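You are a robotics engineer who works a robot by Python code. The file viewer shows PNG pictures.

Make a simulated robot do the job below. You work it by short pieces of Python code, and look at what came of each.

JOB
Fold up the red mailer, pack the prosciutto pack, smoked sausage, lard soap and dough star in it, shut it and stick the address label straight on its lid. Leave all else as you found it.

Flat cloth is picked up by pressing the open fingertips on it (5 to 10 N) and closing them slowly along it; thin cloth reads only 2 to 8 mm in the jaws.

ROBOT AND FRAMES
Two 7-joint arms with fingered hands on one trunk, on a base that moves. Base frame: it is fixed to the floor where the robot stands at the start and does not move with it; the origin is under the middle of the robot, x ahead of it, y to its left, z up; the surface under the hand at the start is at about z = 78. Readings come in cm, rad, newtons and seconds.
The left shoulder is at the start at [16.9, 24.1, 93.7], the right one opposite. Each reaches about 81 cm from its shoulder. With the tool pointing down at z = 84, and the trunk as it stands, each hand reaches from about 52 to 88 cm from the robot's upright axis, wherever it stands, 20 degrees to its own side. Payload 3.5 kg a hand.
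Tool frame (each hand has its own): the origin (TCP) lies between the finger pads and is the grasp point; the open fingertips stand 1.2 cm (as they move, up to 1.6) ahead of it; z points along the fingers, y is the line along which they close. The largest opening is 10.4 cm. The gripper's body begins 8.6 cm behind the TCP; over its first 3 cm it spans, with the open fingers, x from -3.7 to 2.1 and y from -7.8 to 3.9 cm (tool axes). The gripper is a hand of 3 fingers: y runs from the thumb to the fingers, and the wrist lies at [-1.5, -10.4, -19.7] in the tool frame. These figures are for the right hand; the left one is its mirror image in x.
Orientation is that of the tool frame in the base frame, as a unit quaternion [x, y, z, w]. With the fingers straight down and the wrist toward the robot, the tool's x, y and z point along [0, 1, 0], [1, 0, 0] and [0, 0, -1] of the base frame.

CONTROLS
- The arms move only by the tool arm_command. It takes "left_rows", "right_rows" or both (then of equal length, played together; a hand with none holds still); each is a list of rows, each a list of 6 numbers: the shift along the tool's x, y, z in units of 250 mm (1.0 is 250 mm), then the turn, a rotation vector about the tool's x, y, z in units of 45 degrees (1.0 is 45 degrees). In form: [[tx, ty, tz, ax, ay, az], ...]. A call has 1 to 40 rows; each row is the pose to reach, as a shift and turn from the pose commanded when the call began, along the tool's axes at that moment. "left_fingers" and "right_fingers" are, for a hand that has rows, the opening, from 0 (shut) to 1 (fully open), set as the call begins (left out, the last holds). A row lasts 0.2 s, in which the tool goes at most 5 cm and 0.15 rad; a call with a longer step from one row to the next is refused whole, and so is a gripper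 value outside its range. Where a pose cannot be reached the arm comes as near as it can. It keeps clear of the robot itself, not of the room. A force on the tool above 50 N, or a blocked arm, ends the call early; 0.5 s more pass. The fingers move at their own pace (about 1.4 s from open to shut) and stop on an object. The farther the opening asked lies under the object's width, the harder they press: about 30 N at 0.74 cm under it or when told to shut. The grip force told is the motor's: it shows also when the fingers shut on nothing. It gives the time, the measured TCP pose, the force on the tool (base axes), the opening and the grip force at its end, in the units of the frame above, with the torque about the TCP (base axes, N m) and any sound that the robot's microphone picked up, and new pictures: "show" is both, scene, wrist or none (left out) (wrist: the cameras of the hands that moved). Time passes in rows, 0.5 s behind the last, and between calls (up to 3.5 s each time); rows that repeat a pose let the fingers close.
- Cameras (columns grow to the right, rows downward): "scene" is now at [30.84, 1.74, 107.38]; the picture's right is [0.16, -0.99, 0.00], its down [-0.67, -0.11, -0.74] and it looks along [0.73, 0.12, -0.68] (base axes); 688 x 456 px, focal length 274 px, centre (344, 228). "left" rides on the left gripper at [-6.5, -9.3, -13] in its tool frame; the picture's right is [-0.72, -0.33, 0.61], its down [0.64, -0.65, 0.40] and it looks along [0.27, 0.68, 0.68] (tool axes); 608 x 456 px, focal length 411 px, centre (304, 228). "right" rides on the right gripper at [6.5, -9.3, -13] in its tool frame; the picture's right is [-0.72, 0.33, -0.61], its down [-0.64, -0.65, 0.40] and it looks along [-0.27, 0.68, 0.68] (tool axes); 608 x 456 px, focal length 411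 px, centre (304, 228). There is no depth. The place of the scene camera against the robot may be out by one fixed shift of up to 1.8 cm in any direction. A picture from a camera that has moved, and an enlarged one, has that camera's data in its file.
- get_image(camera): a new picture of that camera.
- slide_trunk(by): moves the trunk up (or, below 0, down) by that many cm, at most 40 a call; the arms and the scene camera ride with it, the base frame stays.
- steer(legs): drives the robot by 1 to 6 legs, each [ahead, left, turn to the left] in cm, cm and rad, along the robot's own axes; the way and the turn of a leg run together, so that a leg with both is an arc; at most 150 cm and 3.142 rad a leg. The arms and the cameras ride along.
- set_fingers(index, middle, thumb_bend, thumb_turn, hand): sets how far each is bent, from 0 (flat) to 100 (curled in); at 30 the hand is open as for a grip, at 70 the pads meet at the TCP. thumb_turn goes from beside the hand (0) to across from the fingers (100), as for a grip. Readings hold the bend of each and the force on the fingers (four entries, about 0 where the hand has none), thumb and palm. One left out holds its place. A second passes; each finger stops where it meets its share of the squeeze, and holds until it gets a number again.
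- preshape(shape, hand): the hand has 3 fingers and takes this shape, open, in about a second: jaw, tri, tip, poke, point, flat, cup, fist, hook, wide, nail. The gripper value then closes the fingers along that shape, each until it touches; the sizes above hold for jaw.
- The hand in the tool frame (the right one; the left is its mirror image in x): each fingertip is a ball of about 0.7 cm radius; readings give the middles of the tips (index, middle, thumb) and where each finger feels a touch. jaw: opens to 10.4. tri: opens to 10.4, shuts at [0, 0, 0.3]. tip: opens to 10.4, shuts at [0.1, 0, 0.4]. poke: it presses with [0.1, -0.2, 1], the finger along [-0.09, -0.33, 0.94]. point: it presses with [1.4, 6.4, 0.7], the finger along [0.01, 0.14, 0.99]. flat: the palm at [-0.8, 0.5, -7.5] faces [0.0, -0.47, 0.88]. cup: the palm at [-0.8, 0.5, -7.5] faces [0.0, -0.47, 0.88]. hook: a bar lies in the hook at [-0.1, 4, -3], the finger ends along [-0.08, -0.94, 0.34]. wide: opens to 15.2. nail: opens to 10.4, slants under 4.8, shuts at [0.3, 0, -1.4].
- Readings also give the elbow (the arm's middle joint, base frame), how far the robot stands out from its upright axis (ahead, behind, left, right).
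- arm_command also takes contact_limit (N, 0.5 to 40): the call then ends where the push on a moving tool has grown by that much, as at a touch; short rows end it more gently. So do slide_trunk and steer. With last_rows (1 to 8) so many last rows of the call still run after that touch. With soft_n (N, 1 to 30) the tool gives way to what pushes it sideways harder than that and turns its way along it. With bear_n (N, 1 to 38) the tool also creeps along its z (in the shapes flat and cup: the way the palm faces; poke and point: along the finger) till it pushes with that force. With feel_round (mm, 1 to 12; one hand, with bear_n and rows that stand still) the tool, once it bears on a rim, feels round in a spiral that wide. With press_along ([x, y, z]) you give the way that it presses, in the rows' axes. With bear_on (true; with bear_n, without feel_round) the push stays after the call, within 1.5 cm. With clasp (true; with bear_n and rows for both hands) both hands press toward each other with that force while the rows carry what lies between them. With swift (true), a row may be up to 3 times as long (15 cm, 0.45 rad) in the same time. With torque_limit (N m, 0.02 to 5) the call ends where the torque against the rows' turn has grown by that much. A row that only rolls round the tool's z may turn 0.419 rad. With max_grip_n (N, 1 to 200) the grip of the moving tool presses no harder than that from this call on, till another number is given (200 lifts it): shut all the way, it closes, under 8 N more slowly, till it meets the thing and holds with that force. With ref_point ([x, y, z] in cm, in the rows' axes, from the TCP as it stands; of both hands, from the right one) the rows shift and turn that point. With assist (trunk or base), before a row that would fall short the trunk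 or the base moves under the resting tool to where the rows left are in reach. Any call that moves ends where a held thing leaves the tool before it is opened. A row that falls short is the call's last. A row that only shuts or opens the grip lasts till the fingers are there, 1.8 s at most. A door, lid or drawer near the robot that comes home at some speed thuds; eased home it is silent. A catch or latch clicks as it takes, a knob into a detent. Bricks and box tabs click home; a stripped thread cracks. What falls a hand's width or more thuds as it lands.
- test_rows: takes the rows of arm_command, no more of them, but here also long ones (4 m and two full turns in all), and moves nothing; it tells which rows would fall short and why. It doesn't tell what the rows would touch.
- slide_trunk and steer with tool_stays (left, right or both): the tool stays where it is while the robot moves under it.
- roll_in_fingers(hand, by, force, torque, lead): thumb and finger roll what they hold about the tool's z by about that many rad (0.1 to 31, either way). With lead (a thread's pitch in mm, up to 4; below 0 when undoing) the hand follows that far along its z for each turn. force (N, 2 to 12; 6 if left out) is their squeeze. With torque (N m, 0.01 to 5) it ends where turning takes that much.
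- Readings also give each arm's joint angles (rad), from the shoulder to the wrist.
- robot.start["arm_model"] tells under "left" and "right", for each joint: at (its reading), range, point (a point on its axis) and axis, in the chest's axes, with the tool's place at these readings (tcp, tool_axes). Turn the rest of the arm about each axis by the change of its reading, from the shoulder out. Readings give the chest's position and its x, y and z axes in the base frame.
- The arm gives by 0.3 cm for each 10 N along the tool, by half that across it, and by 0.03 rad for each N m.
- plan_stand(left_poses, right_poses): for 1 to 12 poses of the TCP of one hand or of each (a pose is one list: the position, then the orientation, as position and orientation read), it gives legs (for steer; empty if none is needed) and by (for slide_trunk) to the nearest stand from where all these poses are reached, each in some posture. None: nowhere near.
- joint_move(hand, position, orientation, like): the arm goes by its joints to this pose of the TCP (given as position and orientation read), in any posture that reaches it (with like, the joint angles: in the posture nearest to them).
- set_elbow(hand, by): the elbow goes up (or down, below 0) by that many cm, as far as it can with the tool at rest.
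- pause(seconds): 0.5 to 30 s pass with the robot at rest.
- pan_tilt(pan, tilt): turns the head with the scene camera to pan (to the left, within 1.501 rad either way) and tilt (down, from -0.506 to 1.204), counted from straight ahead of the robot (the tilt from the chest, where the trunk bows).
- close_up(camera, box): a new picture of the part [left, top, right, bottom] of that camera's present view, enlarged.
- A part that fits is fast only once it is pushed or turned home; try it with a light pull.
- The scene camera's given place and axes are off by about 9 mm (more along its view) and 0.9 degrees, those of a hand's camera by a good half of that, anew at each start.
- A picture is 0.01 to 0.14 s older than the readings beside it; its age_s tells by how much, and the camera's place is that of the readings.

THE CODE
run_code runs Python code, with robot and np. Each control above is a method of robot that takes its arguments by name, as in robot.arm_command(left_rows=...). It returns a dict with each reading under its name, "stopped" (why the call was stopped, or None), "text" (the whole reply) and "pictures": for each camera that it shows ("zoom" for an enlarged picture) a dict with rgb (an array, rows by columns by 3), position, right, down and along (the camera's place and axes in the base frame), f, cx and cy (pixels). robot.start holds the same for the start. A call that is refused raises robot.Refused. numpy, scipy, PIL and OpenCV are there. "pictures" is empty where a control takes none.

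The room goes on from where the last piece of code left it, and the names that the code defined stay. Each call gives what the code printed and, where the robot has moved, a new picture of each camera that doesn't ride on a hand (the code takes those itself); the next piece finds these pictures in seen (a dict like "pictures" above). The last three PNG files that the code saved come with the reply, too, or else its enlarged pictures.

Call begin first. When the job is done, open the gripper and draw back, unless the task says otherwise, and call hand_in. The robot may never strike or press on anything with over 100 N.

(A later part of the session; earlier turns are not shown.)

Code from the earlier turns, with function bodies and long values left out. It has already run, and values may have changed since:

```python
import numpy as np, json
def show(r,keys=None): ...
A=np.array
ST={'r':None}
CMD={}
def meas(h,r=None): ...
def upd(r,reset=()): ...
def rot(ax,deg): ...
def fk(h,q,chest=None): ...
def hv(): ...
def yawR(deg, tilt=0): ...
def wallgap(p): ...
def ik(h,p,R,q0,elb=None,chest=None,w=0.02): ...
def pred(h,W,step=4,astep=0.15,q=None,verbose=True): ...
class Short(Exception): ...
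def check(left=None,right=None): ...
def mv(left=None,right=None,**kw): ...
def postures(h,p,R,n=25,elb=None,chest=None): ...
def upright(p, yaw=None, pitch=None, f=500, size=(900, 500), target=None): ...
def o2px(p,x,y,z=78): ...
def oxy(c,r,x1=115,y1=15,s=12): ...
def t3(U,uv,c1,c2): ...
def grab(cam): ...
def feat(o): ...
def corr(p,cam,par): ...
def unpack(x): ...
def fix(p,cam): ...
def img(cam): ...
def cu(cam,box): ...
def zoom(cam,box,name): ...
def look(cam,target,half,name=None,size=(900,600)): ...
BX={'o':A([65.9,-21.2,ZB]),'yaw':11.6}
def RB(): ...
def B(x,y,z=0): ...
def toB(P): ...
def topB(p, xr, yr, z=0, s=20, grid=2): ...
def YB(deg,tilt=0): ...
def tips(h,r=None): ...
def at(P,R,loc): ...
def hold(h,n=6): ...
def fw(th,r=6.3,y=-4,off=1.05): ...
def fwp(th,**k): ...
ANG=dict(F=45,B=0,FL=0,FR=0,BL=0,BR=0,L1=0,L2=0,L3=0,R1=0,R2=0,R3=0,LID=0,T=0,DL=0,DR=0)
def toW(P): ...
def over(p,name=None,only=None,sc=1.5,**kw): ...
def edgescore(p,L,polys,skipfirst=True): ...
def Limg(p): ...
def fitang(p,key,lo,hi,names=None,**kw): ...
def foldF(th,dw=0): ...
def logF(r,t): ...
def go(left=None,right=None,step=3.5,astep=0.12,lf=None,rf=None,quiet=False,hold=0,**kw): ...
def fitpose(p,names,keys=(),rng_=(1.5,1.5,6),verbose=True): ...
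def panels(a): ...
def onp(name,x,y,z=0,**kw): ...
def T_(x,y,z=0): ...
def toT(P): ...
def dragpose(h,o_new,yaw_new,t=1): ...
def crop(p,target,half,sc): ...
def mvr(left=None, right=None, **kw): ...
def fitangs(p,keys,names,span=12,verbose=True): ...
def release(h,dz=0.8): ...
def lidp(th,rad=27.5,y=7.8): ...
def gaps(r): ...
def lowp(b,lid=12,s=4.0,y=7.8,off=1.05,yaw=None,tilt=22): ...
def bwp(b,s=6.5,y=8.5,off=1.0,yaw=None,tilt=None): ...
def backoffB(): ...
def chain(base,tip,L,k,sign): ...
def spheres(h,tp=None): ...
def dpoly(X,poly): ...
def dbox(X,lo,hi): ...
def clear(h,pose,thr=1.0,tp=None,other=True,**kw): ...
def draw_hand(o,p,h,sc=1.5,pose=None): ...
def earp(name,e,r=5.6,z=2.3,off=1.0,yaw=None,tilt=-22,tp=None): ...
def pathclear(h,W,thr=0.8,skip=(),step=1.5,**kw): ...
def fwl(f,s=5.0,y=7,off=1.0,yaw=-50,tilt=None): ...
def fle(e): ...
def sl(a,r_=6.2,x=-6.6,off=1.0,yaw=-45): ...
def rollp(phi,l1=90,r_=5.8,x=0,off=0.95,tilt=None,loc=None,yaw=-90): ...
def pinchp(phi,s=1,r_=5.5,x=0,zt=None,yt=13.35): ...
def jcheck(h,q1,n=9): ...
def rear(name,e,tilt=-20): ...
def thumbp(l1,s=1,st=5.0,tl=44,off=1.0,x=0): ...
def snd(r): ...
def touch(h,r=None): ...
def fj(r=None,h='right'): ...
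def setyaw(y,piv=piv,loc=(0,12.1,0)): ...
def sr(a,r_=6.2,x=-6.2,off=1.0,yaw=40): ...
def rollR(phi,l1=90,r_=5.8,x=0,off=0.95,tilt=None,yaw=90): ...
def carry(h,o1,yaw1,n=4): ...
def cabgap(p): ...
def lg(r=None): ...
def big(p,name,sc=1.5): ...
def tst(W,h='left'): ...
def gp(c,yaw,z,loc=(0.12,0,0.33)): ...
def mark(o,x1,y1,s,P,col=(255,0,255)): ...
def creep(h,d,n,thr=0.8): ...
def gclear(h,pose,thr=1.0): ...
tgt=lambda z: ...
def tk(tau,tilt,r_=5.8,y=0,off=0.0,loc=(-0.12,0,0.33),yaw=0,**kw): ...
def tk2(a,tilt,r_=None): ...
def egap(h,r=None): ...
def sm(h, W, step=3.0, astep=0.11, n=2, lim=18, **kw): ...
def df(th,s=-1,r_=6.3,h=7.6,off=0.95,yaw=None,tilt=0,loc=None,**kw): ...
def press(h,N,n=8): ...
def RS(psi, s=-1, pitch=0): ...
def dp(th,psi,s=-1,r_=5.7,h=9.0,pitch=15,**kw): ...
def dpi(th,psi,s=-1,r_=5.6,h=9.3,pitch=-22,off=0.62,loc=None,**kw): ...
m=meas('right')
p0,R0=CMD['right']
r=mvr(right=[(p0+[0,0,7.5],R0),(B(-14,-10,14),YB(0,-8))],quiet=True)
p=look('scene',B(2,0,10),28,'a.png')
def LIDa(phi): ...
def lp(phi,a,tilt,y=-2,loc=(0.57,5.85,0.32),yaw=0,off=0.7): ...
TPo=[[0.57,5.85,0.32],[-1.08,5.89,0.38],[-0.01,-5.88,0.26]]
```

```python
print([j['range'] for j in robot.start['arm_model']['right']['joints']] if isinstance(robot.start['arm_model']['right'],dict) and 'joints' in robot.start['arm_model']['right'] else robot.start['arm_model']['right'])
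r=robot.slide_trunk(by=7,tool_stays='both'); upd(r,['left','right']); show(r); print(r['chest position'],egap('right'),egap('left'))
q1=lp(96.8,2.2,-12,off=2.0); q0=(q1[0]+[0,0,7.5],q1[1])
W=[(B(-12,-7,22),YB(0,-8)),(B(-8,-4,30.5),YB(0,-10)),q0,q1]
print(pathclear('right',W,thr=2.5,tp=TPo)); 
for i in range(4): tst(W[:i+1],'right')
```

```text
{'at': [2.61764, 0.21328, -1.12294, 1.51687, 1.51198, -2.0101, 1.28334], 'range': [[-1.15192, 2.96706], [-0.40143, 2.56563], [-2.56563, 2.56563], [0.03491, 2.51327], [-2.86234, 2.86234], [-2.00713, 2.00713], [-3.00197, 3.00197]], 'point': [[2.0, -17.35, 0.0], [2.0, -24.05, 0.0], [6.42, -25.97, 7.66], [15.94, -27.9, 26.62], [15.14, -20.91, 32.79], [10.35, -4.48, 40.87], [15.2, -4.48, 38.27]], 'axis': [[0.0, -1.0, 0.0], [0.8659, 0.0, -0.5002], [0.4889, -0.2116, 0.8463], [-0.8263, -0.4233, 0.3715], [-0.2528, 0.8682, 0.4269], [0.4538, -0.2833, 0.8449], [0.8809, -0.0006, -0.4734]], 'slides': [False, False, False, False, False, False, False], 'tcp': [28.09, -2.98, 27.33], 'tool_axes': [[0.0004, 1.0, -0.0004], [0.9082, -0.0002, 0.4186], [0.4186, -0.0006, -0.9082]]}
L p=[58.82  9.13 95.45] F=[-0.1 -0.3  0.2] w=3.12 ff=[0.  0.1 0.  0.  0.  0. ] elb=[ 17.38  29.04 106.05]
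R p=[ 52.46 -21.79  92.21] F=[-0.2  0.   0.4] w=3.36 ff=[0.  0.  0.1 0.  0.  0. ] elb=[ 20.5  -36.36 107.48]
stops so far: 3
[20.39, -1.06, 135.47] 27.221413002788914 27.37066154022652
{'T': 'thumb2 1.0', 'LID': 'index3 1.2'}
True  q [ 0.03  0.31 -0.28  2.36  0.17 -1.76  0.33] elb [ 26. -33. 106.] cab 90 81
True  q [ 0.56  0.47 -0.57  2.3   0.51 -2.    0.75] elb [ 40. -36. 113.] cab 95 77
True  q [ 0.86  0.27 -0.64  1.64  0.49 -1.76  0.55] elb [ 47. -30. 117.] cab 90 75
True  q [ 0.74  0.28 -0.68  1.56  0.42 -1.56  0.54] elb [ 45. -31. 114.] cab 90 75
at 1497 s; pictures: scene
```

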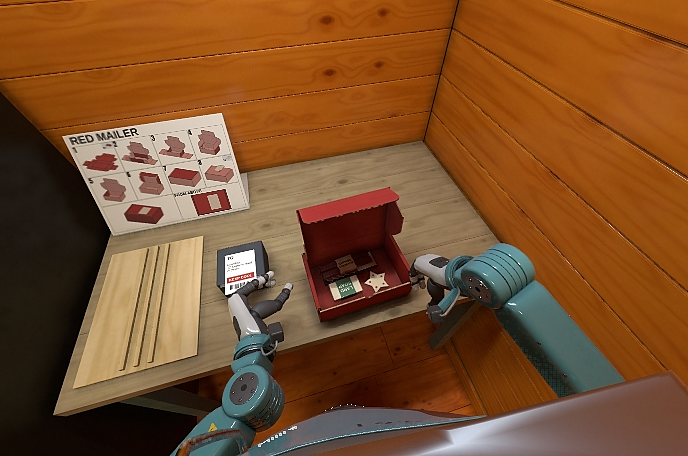

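```python
q1=lp(96.8,2.2,-13,off=1.8); q0=(q1[0]+[0,0,7.5],q1[1])
W=[(B(-9,-8,22),YB(0,2)),(B(-4,-4.5,30.5),YB(0,6)),q0]
print(pathclear('right',W,thr=2.5))
r=sm('right',W)
r=mv(right=CMD['right'],rf=1.0,max_grip_n=200,hold=5)
print(toB(tips('right')).round(1), pathclear('right',[q1],thr=2))
p=look('scene',B(4,0,18),22,'a.png'); over(p,'b.png',only=['LID','T','DL','DR'],sc=1.3)
```

```text
{}
right done; least elbow gap 28.8 elb [46.5, -29.04, 116.53]
L p=[58.81  9.14 95.48] F=[ 0.4 -1.  -0.2] w=3.12 ff=[0.  0.  0.1 0.  0.  0. ] elb=[ 17.52  29.23 106.18]
R p=[ 71.1  -10.99 108.19] F=[-0.1 -1.1  0.4] w=9.83 ff=[0.  0.  0.1 0.  0.  0. ] elb=[ 46.48 -29.02 116.59]
right joints allow a turn about the tool's z of: [0.524, -1.745]
stops so far: 3
[[11.5 -1.8 28.3]
 [11.7 -3.4 28.1]
 [ 0.2 -2.3 31.2]] {'LID': 'index3 0.9', 'T': 'index3 0.9'}
at 1507 s; pictures: scene, a.png, b.png
```

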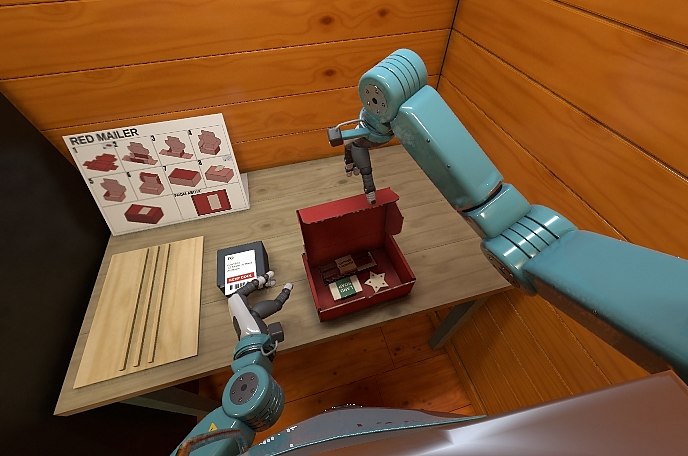

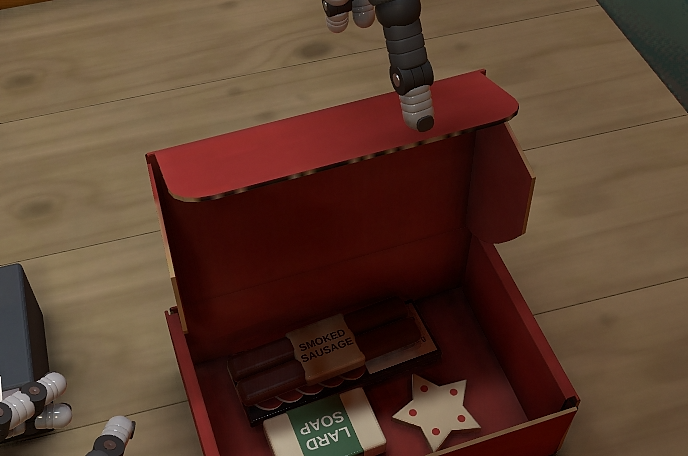

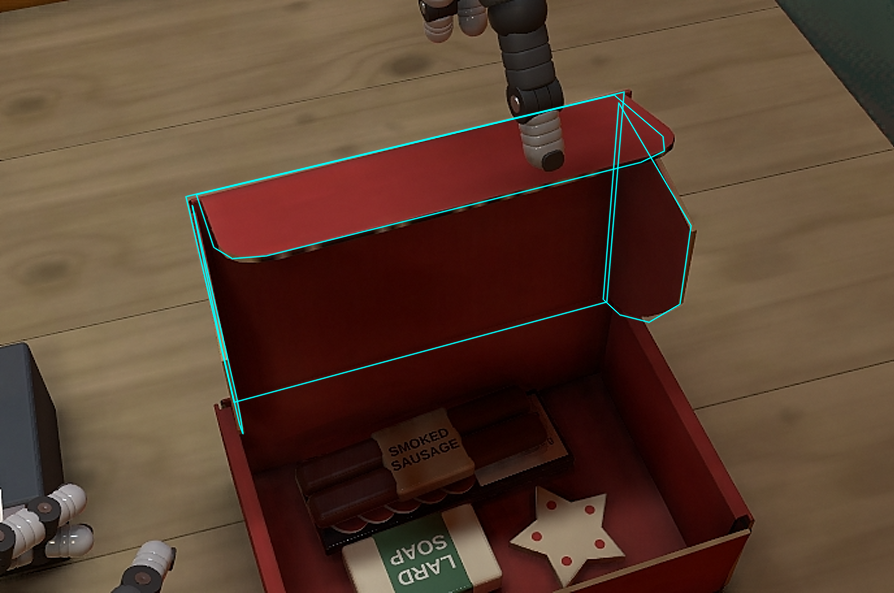

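```python
r=mvr(right=q1,step=1.5,quiet=True); print(r['right_finger forces'])
for phi,a,tilt in [(94,2.2,-13),(87,2.2,-11),(80,2.3,-8),(73,2.4,-5)]:
    r=mvr(right=lp(phi,a,tilt,y=-1),step=1.0,astep=0.06,quiet=True)
    print(phi,(RB().T@A(r['right_force'])).round(1),r['right_finger forces'],touch('right'))
    if max(r['right_finger forces'])>3: break
p=look('scene',B(2,0,12),22,'a.png'); over(p,'b.png',only=['LID','T','DL','DR','F','R3','L3'],sc=1.3,LID=LIDa(phi))
look('left',B(4,10,11),10,'c.png')
```

```text
[0.1, 0.0, 0.1, 0.0, 0.5, 0.1]
94 [0.2 0.3 0.6] [0.0, 0.0, 0.0, 0.0, 0.0, 0.1] []
87 [-0.4 -0.5  0.3] [0.1, 0.0, 0.1, 0.0, 0.1, 0.0] []
80 [ 0.6 -0.4 -0.1] [0.5, 0.1, 0.0, 0.0, 0.0, 0.0] [[5.55, -0.64, 23.14], None, None]
73 [ 0.1 -0.7  0.4] [0.7, 0.1, 0.0, 0.1, 0.0, 0.1] [[3.87, -0.73, 22.26], None, None]
at 1511 s; pictures: scene, a.png, b.png, c.png
```

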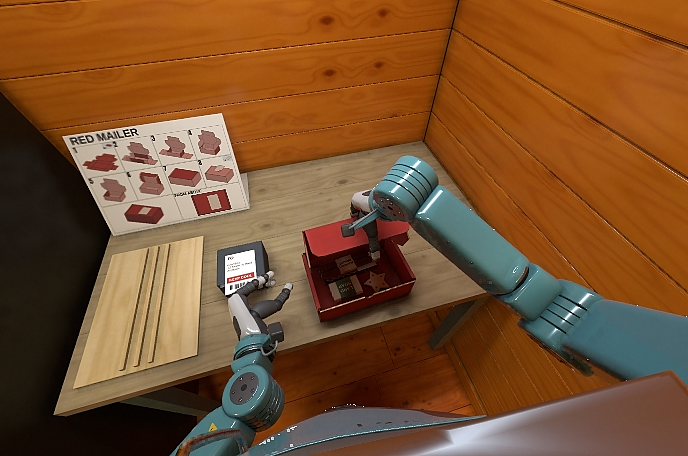

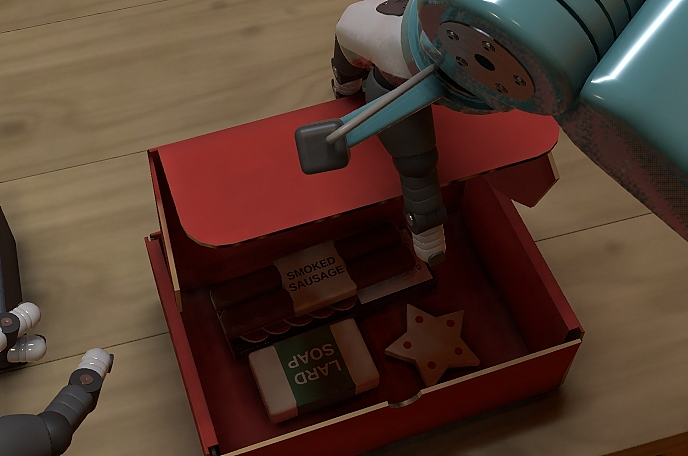

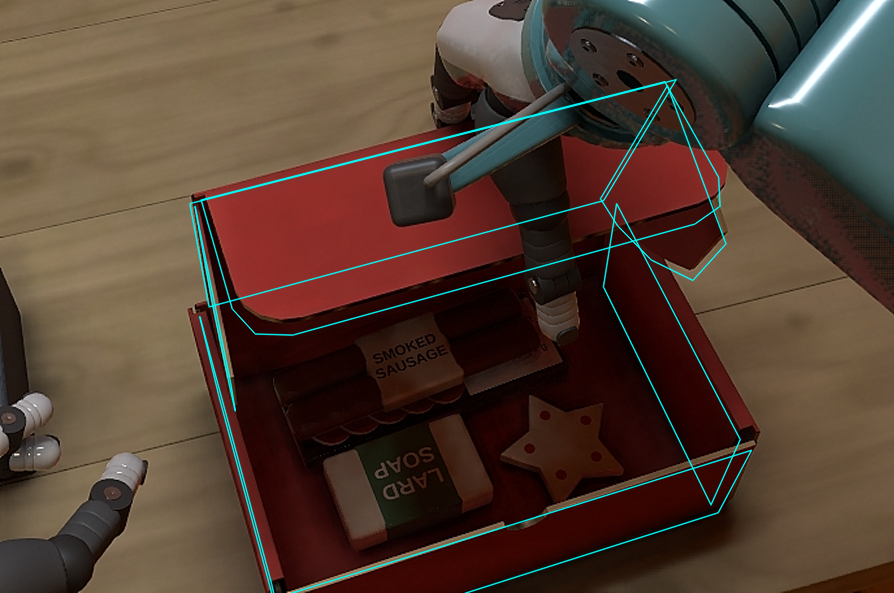

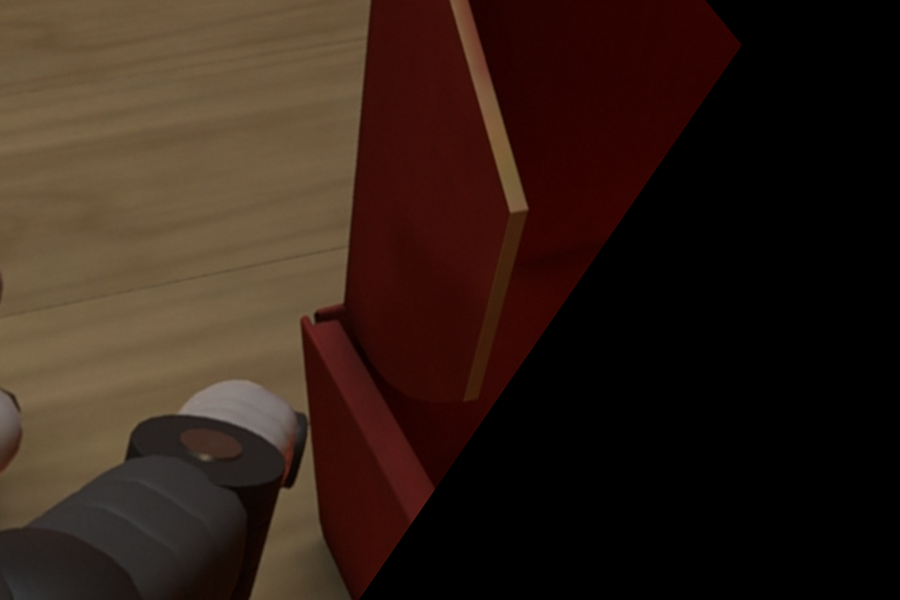

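```python
for phi,a,tilt in [(67,2.5,-2),(61,2.6,1),(55,2.8,5)]:
    r=mvr(right=lp(phi,a,tilt,y=-1),step=1.0,astep=0.06,quiet=True)
    print(phi,(RB().T@A(r['right_force'])).round(1),r['right_finger forces'],touch('right'))
    if max(r['right_finger forces'])>2.5: break
p=look('scene',B(1,-10,10),10,'a.png')
look('right',B(1,-10,10),12,'b.png')
look('left',B(2,10,11),10,'c.png')
```

```text
67 [ 0.6 -0.5 -0.7] [0.8, 0.2, 0.0, 0.0, 0.0, 0.0] [[3.21, -0.78, 20.41], None, None]
61 [0.3 0.2 0.4] [0.0, 1.0, 0.1, 0.0, 0.0, 0.0] [None, [2.41, -2.65, 19.38], None]
55 [1.4 0.4 1.3] [0.5, 1.0, 0.0, 0.1, 0.0, 0.0] [[1.03, -1.01, 18.74], [1.1, -2.71, 18.52], None]
at 1516 s; pictures: scene, a.png, b.png, c.png
```

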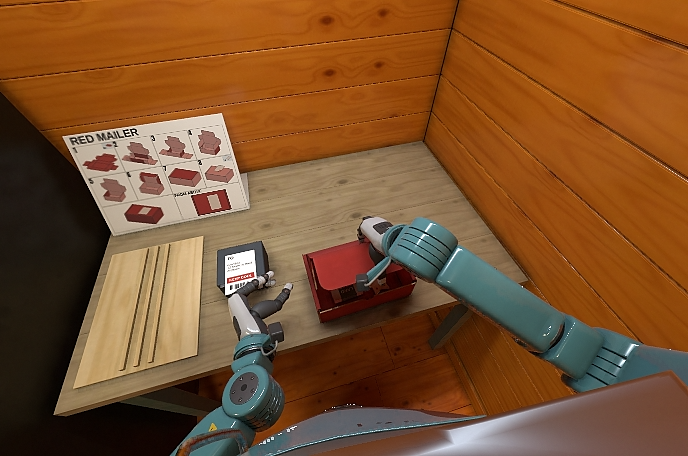

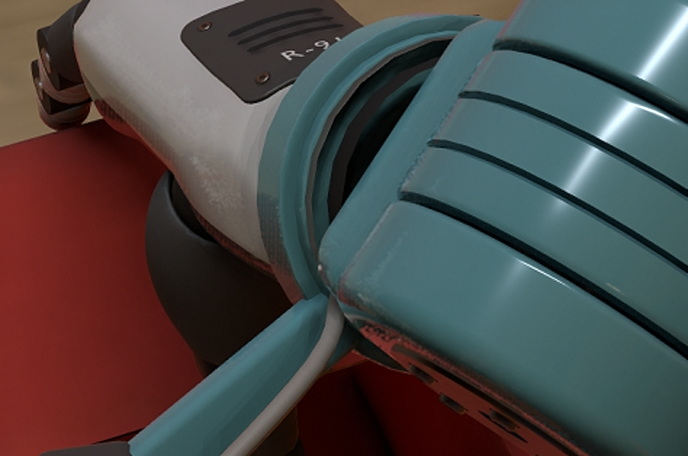

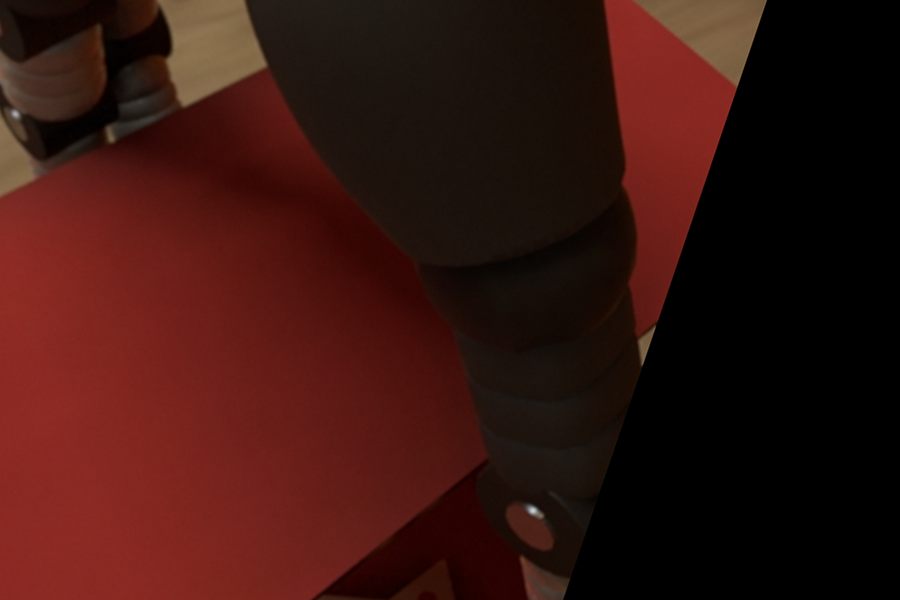

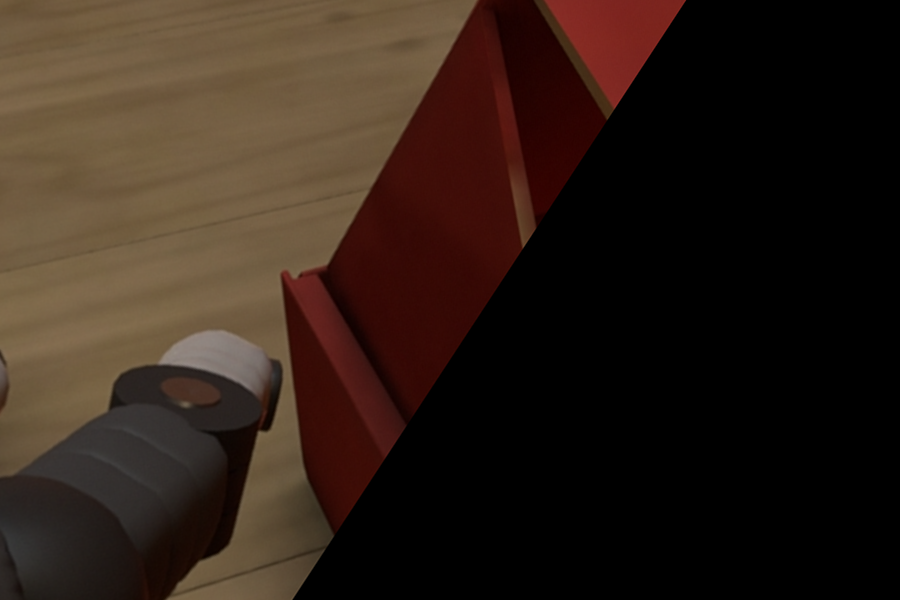

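```python
for phi,a,tilt in [(49,3.0,9),(43,3.2,13),(38,3.4,16)]:
    r=mvr(right=lp(phi,a,tilt,y=-1),step=1.0,astep=0.06,quiet=True)
    print(phi,(RB().T@A(r['right_force'])).round(1),r['right_finger forces'],touch('right'))
    if max(r['right_finger forces'])>2.8: break
ANG['LID']=LIDa(phi)
p=look('scene',B(-1,0,10),22,'a.png'); over(p,'b.png',only=['LID','T','DL','F','L3'],sc=1.3)
TPc=[[-0.6,0.7,0.4],[1.1,0.7,0.4],[0,-0.8,0.3]]
for yaw,tilt,roll in [(-90,0,0),(-90,15,0),(-90,15,10),(-80,15,10),(-90,25,10)]:
    R=rot(RB()@A([0,1,0]),roll)@YB(yaw,tilt)
    q=at(B(9.25,1.5,5.5),R,TPc[0]); print(yaw,tilt,roll,(RB().T@R)[:,2].round(2),clear('left',q,2.0,tp=TPc)); tst([(B(4,22,17),YB(-60,15)),(q[0]+RB()@A([2,3,8]),R),q],'left')
```

```text
49 [0.5 1.3 1. ] [1.5, 0.0, 0.0, 0.0, 0.1, 0.0] [[-0.38, -0.92, 17.6], None, None]
43 [ 0.4 -0.2  2.5] [1.7, 0.0, 0.0, 0.1, 0.0, 0.0] [[-1.32, -0.94, 16.44], None, None]
38 [0.5 0.8 1.9] [1.8, 0.1, 0.0, 0.1, 0.1, 0.0] [[-1.88, -1.05, 15.6], None, None]
-90 0 0 [ 0.  0. -1.] {'B': 'index2 0.2', 'LID': 'index2 0.2'}
False left hand would fall short: row 15, 16, 17 (row 15: the arm is stretched; short by 2.4 cm and 0.07 rad; the last pose is in reach with the trunk moved by -20.0 cm; with assist the robot looks for a place from which the rows are in reach)
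left fingertips at the last pose, as now bent (base frame): [[73.2, -6.8, 83.7], [75.0, -6.0, 84.0], [73.6, -2.2, 84.0]] q [ 1.06 -0.25 -1.87  0.2  -0.75  0.62  1.67] elb [ 45.  14. 120.] cab 46 56
-90 15 0 [ 0.   -0.26 -0.97] {'B': 'index2 0.2', 'LID': 'index2 0.2'}
False left hand would fall short: row 15, 16, 17 (row 15: the arm is stretched; short by 2.2 cm and 0.07 rad; the last pose is in reach with the trunk moved by -20.0 cm; with assist the robot looks for a place from which the rows are in reach)
left fingertips at the last pose, as now bent (base frame): [[73.2, -6.9, 83.7], [75.0, -5.9, 83.9], [73.6, -2.3, 82.9]] q [ 1.01 -0.18 -1.81  0.2  -0.38  0.65  1.29] elb [ 45.  16. 119.] cab 44 53
-90 15 10 [-0.17 -0.26 -0.95] {'B': 'index3 0.4', 'LID': 'index2 0.6'}
False left hand would fall short: row 15, 16, 17 (row 15: the arm is stretched; short by 4.3 cm and 0.14 rad; the last pose is in reach with the trunk moved by -20.0 cm; with assist the robot looks for a place from which the rows are in reach)
left fingertips at the last pose, as now bent (base frame): [[73.2, -6.9, 83.8], [75.0, -5.9, 83.6], [73.4, -2.4, 82.7]] q [ 1.02 -0.17 -1.84  0.2  -0.37  0.71  1.43] elb [ 45.  16. 119.] cab 43 52
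-80 15 10 [-0.12 -0.25 -0.96] {'B': 'thumb2 0.3', 'LID': 'thumb2 0.3'}
False left hand would fall short: row 15, 16, 17 (row 15: the arm is stretched; short by 2.3 cm and 0.052 rad; the last pose is in reach with the trunk moved by -20.0 cm; with assist the robot looks for a place from which the rows are in reach)
left fingertips at the last pose, as now bent (base frame): [[73.3, -6.9, 83.8], [74.8, -5.7, 83.6], [72.7, -2.4, 82.9]] q [ 1.02 -0.18 -1.92  0.2  -0.26  0.62  1.53] elb [ 45.  16. 118.] cab 44 53
-90 25 10 [-0.16 -0.42 -0.89] {'B': 'index3 0.4', 'LID': 'index2 0.6'}
False left hand would fall short: row 15, 16, 17 (row 15: the arm is stretched; short by 4.5 cm and 0.157 rad; the last pose is in reach with the trunk moved by -20.0 cm; with assist the robot looks for a place from which the rows are in reach)
left fingertips at the last pose, as now bent (base frame): [[73.2, -6.9, 83.8], [75.0, -6.0, 83.5], [73.4, -2.6, 82.0]] q [ 0.97 -0.14 -1.73  0.2  -0.25  0.75  1.26] elb [ 45.  17. 118.] cab 42 50
at 1530 s; pictures: scene, a.png, b.png
```

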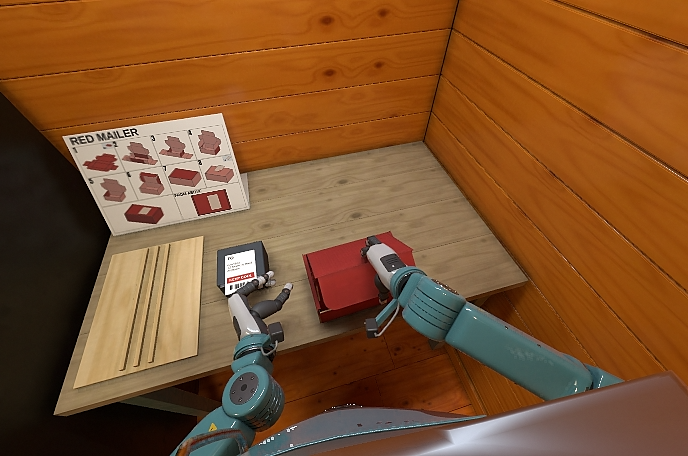

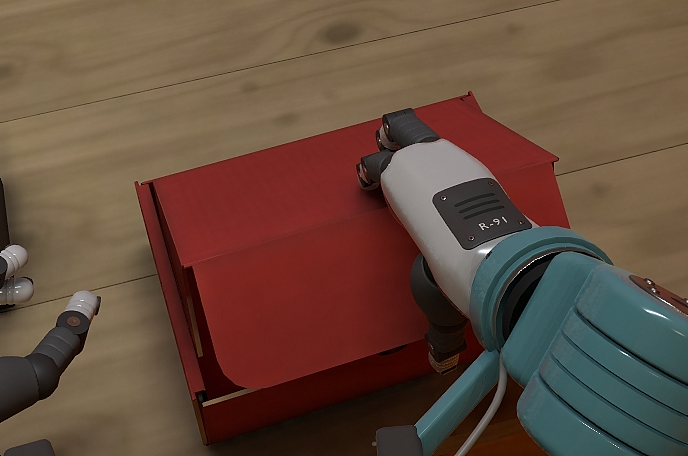

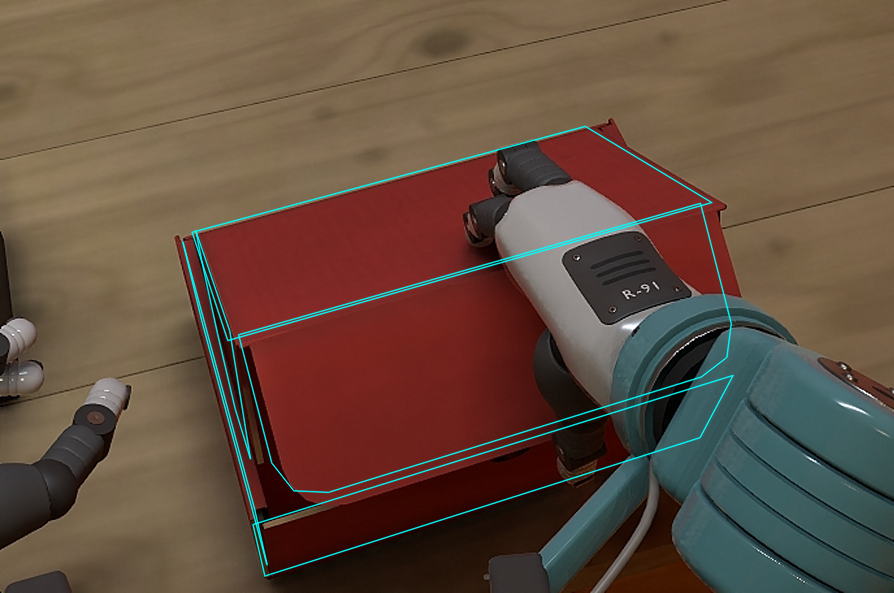

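```python
keep=CMD['right']
r=robot.slide_trunk(by=-6,tool_stays='both'); upd(r,['left','right']); show(r); print(r['chest position'],egap('right'),egap('left'),toB(CMD['right'][0]),toB(keep[0]),touch('right'))
TPoL=[[-0.57,5.85,0.32],[1.08,5.89,0.38],[0.01,-5.88,0.26]]
for yaw,tilt,y in [(-50,0,6.0),(-55,0,5.5),(-55,-8,5.5),(-62,0,5.0),(-62,-8,5.0),(-70,0,4.5)]:
    R=YB(yaw,tilt)
    q=at(B(9.25,y,5.5),R,TPoL[0]); print(yaw,tilt,toB(q[0]+A(TPoL)@R.T).round(1).tolist(),clear('left',q,2.0,tp=TPoL)); tst([(B(2,20,18),YB(-50,10)),(q[0]+RB()@A([1.5,1.5,9]),R),q],'left')
```

```text
L p=[58.73  9.23 95.58] F=[-0.9 -0.6  0.4] w=3.12 ff=[0.1 0.  0.  0.1 0.  0. ] elb=[ 17.62  29.49 100.72]
R p=[ 58.63 -12.02  93.39] F=[0.2 0.5 0.7] w=9.58 ff=[0.8 0.1 0.1 0.  0.  0. ] elb=[ 27.39 -38.21 102.29]
stops so far: 3
[21.29, -1.01, 129.91] 24.510933130734056 26.95224401397214 [-6.44 -1.4  15.09] [-6.45 -1.57 14.74] [[-1.83, -0.88, 15.46], None, None]
-50 0 [[9.3, 6.0, 5.5], [10.5, 7.0, 5.4], [2.2, 15.4, 5.6]] {'B': 'index2 0.2', 'LID': 'index2 0.2', 'DL': 'thumb1 1.4'}
True  q [ 1.1   0.32 -1.64  1.32  0.76 -0.64  0.56] elb [ 47.  31. 114.] cab 29 52
-55 0 [[9.2, 5.5, 5.5], [10.6, 6.4, 5.4], [3.0, 15.4, 5.6]] {'B': 'index2 0.2', 'LID': 'index2 0.2', 'DL': 'thumb1 1.6'}
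True  q [ 1.12  0.31 -1.67  1.27  0.91 -0.58  0.37] elb [ 47.  31. 115.] cab 29 51
-55 -8 [[9.2, 5.5, 5.5], [10.6, 6.4, 5.4], [3.1, 15.3, 7.2]] {'B': 'index3 0.4', 'LID': 'index2 0.4', 'DL': 'thumb1 1.6'}
True  q [ 1.17  0.23 -1.65  1.18  1.07 -0.74  0.26] elb [ 49.  28. 116.] cab 32 54
-62 0 [[9.2, 5.0, 5.5], [10.7, 5.7, 5.4], [4.3, 15.6, 5.6]] {'B': 'index2 0.2', 'LID': 'index2 0.2'}
True  q [ 1.14  0.28 -1.67  1.18  1.17 -0.54  0.04] elb [ 48.  30. 115.] cab 30 51
-62 -8 [[9.2, 5.0, 5.5], [10.7, 5.7, 5.4], [4.3, 15.5, 7.2]] {'B': 'index2 0.4', 'LID': 'index2 0.3'}
True  q [ 1.17  0.2  -1.64  1.09  1.23 -0.72 -0.  ] elb [ 49.  28. 116.] cab 32 53
-70 0 [[9.2, 4.5, 5.5], [10.8, 5.0, 5.4], [5.8, 15.7, 5.6]] {'B': 'index2 0.2', 'LID': 'index2 0.2'}
True  q [ 1.12  0.24 -1.6   1.05  1.44 -0.58 -0.39] elb [ 48.  29. 115.] cab 31 51
at 1544 s; pictures: scene
```

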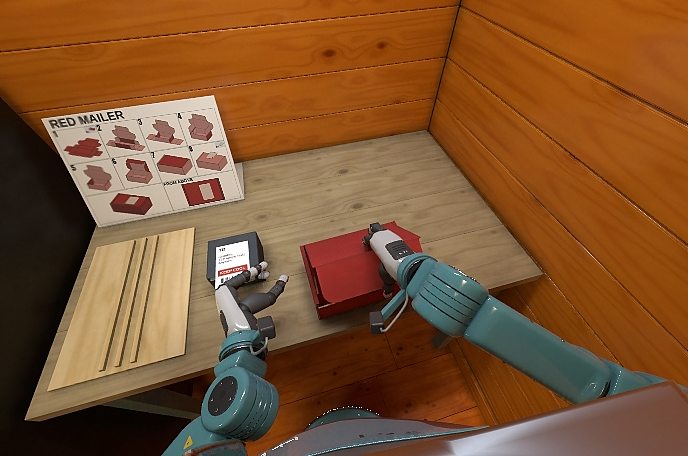

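```python
R=YB(-55,-4); q=at(B(10.3,5.5,5.3),R,TPoL[0]); qa=(q[0]+RB()@A([0.8,1.5,10]),R)
W=[(B(0,21,18),YB(-45,15)),qa]
print(pathclear('left',W,thr=2.5,tp=TPoL))
r=sm('left',W,lf=1.0,max_grip_n=200)
print(pathclear('left',[q],thr=2.5,tp=TPoL))
r=mvr(left=q,step=1.5,contact_limit=6)
print(toB(tips('left')).round(2))
r=creep('left',RB()@A([-0.2,0,0]),10,thr=0.4); print(toB(tips('left')).round(2),r['left_finger forces'],touch('left'))
p=look('scene',B(-1,0,10),22,'a.png'); p=img('left'); over(p,'b.png',only=['LID','T','DL','F','L1'],sc=1.3)
```

```text
{}
left done; least elbow gap 16.9 elb [43.98, 28.1, 109.13]
{'B': 'index2 1.4', 'LID': 'index2 1.3', 'L1': 'thumb3 2.2', 'T': 'camera 2.3', 'BL': 'thumb3 2.4', 'DL': 'thumb1 1.8'}
L p=[70.34  1.95 84.43] F=[ 0.3 -0.3 -0.5] w=9.74 ff=[0.  0.  0.1 0.  0.  0.1] elb=[ 42.02  25.39 107.05]
R p=[ 58.54 -11.98  93.29] F=[-0.1 -0.3  1.5] w=9.77 ff=[1.3 0.1 0.  0.1 0.  0. ] elb=[ 27.77 -38.33 102.48]
left joints allow a turn about the tool's z of: [0.698, -1.222]
stops so far: 3
[[10.13  5.45  5.43]
 [11.6   6.33  5.3 ]
 [ 3.95 15.32  6.41]]
[[ 8.95  5.36  5.26]
 [10.39  6.36  5.18]
 [ 2.71 15.33  6.28]] [1.1, 0.0, 0.0, 0.0, 0.0, 0.0] [[7.7, 5.97, 7.97], None, None]
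at 1572 s; pictures: scene, a.png, b.png
```

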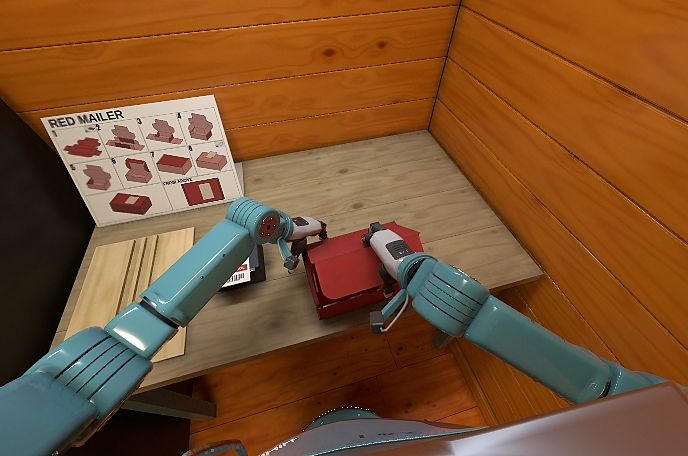

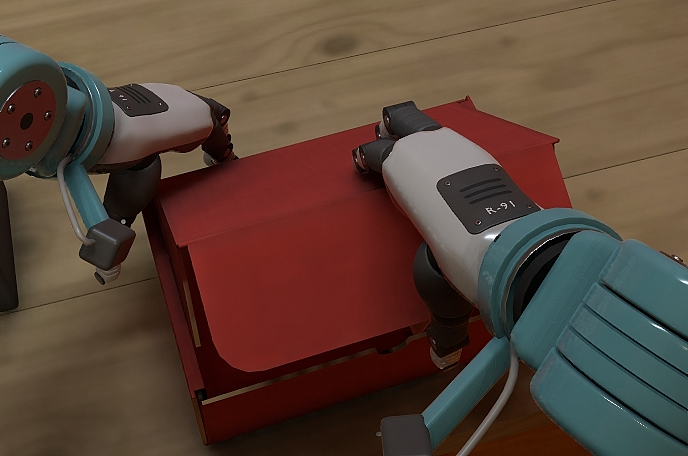

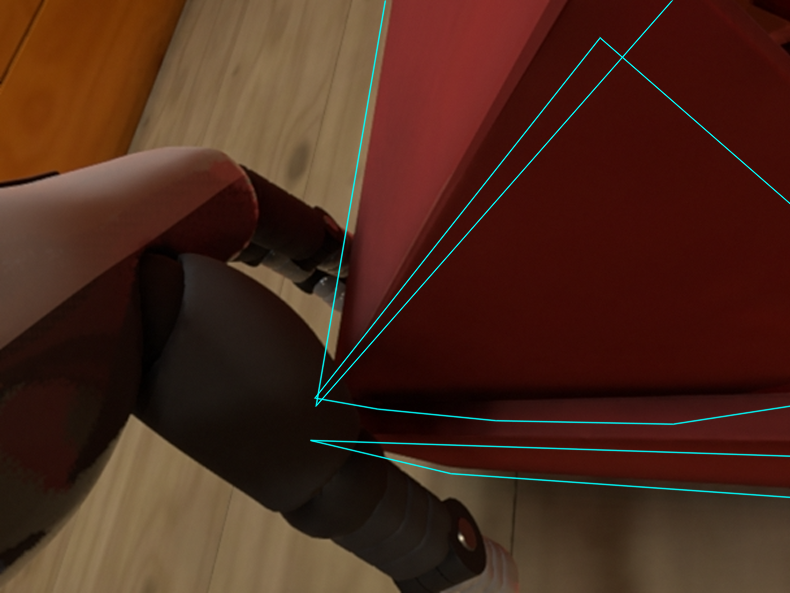

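```python
p=look('scene',B(-1,0,10),22)
o0,y0,A0=BX['o'].copy(),BX['yaw'],dict(ANG)
BX['o']=o0+RB()@A([-0.35,0,0])
fitpose(p,['F','L1','LID','T'],keys=('LID','T'),rng_=(0.2,0.2,0.8))
print(toB(o0),180-ANG['B']-ANG['LID'],touch('left'),touch('right'))
over(p,'a.png',only=['LID','T','DL','F','L1'],sc=1.6)
p=img('right'); over(p,'b.png',only=['LID','T','F'],sc=1.4)
```

```text
fit [64.68 -9.8  78.3 ] 9.92 {'LID': np.float64(51.7), 'T': np.float64(69.3)} score 0.27
[0.12 0.19 0.  ] 39.78232915120479 [[7.88, 6.08, 7.97], None, None] []
at 1576 s; pictures: a.png, b.png
```

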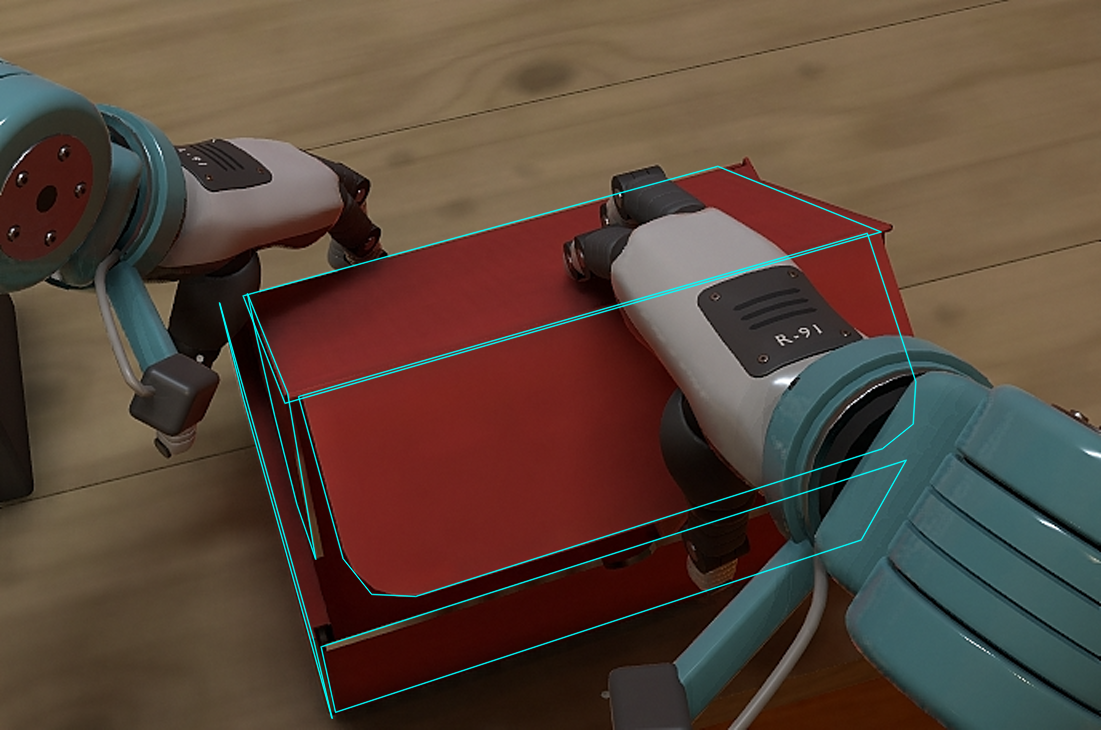

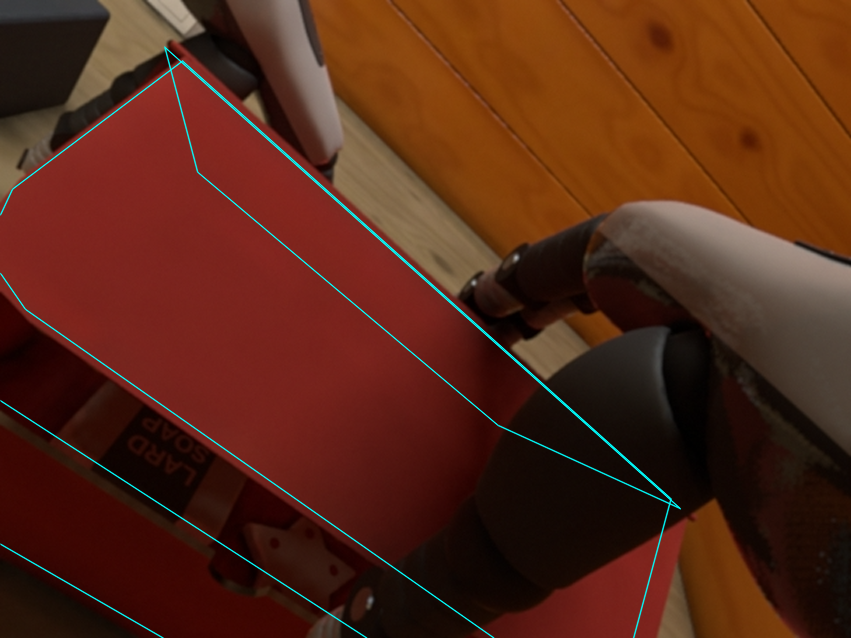

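```python
from scipy.optimize import brentq
BX['o']=BX['o']+RB()@A([-0.15,0,0])
def jawtips(f): return A([[0.62,0.72+5.15*f,0.45],[-1.1,0.72+5.15*f,0.45],[0,-0.75-5.1*f,0.3]])
def tq(phi,tau,r_=5.0,f=0.62,y=-1.2,fo=0.7,TP=None):
    TP=jawtips(f) if TP is None else TP
    Pt=toB(onp('T',31.4+r_,y,-0.3-0.7,LID=LIDa(phi),T=tau)); v=(TP[0]-TP[2])[1:]; d=np.linalg.norm(v)
    Pf=lambda a: toB(onp('LID',31.4-a,y,-0.3-fo,LID=LIDa(phi)))
    a=brentq(lambda a: np.linalg.norm(Pf(a)-Pt)-d,-1,14); u=Pf(a)-Pt
    tilt=np.degrees(np.arctan2(u[2],u[0])+np.arctan2(v[1],v[0])); tq.a=a; tq.tilt=tilt
    return at(toW(Pt),YB(0,tilt),TP[2])
for phi,tau in [(38,64),(36,70),(35,85),(33,102),(28,103),(22,101),(20,100)]:
    q=tq(phi,tau); print(phi,tau,'a %.1f tilt %.0f'%(tq.a,tq.tilt),toB(q[0]).round(1),'tip',toB(onp('T',38.9,0,-0.3,LID=LIDa(phi),T=tau)).round(2)[[0,2]],clear('right',q,1.2,tp=jawtips(0.62),LID=LIDa(phi),T=tau)); tst([q],'right')
print(toB(CMD['right'][0]))
```

```text
38 64 a 3.1 tilt 3 [-4.9 -1.2 16.5] tip [-10.75  14.31] {'LID': 'middle3 0.1', 'T': 'thumb3 -0.0'}
True  q [ 0.29  0.43 -0.67  2.24  0.07 -1.56  0.68] elb [ 34. -36. 103.] cab 93 75
36 70 a 3.3 tilt 7 [-5.  -1.2 15.7] tip [-10.56  12.97] {'LID': 'middle3 0.1', 'T': 'thumb3 -0.0'}
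True  q [ 0.21  0.45 -0.67  2.26 -0.03 -1.45  0.7 ] elb [ 31. -36. 102.] cab 94 75
35 85 a 4.0 tilt 13 [-4.5 -1.2 14.7] tip [-9.35 11.17] {'LID': 'index3 0.1', 'T': 'thumb3 -0.0'}
True  q [ 0.15  0.49 -0.71  2.24 -0.16 -1.29  0.77] elb [ 30. -37. 102.] cab 95 75
33 102 a 5.3 tilt 17 [-3.7 -1.2 13.5] tip [-7.54  9.43] {'LID': 'index3 0.1', 'T': 'thumb3 -0.0'}
True  q [ 0.12  0.49 -0.72  2.18 -0.25 -1.17  0.81] elb [ 29. -37. 102.] cab 95 75
28 103 a 5.4 tilt 22 [-4.  -1.2 12.4] tip [-7.48  8.02] {'LID': 'index3 0.1', 'T': 'thumb3 -0.0'}
True  q [ 0.04  0.5  -0.73  2.15 -0.4  -1.03  0.9 ] elb [ 27. -38. 102.] cab 95 75
22 101 a 5.2 tilt 28 [-4.6 -1.2 11.1] tip [-7.65  6.45] {'F': 'thumb3 0.1', 'LID': 'middle3 0.1', 'T': 'thumb3 -0.0'}
True  q [-0.05  0.5  -0.73  2.1  -0.61 -0.88  1.03] elb [ 24. -38. 102.] cab 95 76
20 100 a 5.1 tilt 30 [-4.7 -1.2 10.7] tip [-7.71  5.92] {'F': 'thumb3 -0.4', 'LID': 'middle3 0.1', 'T': 'thumb3 -0.0'}
True  q [-0.08  0.49 -0.72  2.08 -0.7  -0.83  1.08] elb [ 23. -38. 102.] cab 94 76
[-6.19 -1.14 15.09]
at 1582 s; pictures: scene
```

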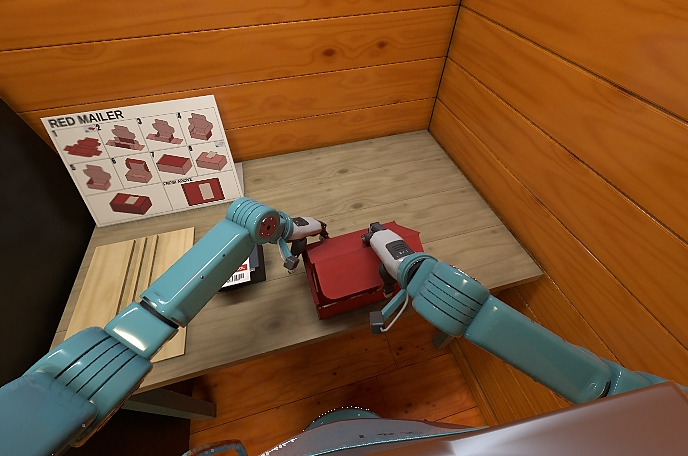

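```python
r=mvr(right=tq(37,66,y=-0.4),rf=0.62,step=0.5,astep=0.04,hold=2,quiet=True)
print(r['right_fingertips'],r['right_finger forces'],touch('right'))
TPr=A(r['right_fingertips'])
for phi,tau in [(36.5,73),(36,80),(35,87),(34,94)]:
    r=mvr(right=tq(phi,tau,y=-0.2,TP=TPr),step=0.6,astep=0.05,quiet=True)
    print(phi,tau,(RB().T@A(r['right_force'])).round(1),r['right_finger forces'],touch('right'),'L',r['left_finger forces'][:2])
    if max(r['right_finger forces'])>9: break
p=look('scene',B(-4,0,10),18); over(p,'a.png',only=['LID','T','F'],sc=1.3,LID=LIDa(phi),T=tau)
u=look('right',B(-8,3,9),10,'b.png')
```

```text
STOPPED: stopped in row 7 (right hand): the held thing left the tool; the commanded pose is now the measured one
L p=[69.17  1.81 84.31] F=[1.1 0.4 0.3] w=9.46 ff=[1.3 0.  0.  0.1 0.  0. ] elb=[ 41.49  25.78 106.31]
R p=[ 59.74 -11.19  94.42] F=[-0.2 -0.3  0.5] w=6.52 ff=[0.1 0.4 0.  0.  0.1 0.1] elb=[ 32.75 -35.06 102.19]
right joints allow a turn about the tool's z of: [1.047, -4.363]
stops so far: 3
stopped in row 7 (right hand): the held thing left the tool; the commanded pose is now the measured one
[[0.58, 3.87, 0.42], [-1.09, 4.01, 0.34], [-0.05, -3.95, 0.31]] [0.4, 0.2, 0.0, 0.1, 0.2, 0.1] []
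36.5 73 [-0.7  0.1  1.5] [0.1, 0.0, 0.1, 0.0, 1.2, 0.0] [None, None, [-8.41, -0.23, 14.38]] L [0.1, 0.1]
36 80 [-0.7 -0.2  1.7] [0.1, 0.0, 0.1, 0.0, 1.7, 0.1] [None, None, [-8.19, -0.02, 13.81]] L [0.1, 0.0]
35 87 [-1.5 -0.3  0.9] [0.0, 0.1, 0.1, 0.0, 2.2, 0.0] [None, None, [-7.84, -0.14, 13.1]] L [0.0, 0.0]
34 94 [-2.5 -0.1  1.4] [0.0, 0.0, 0.1, 0.0, 2.5, 0.0] [None, None, [-7.37, -0.03, 12.6]] L [0.0, 0.0]
at 1592 s; pictures: scene, a.png, b.png
```

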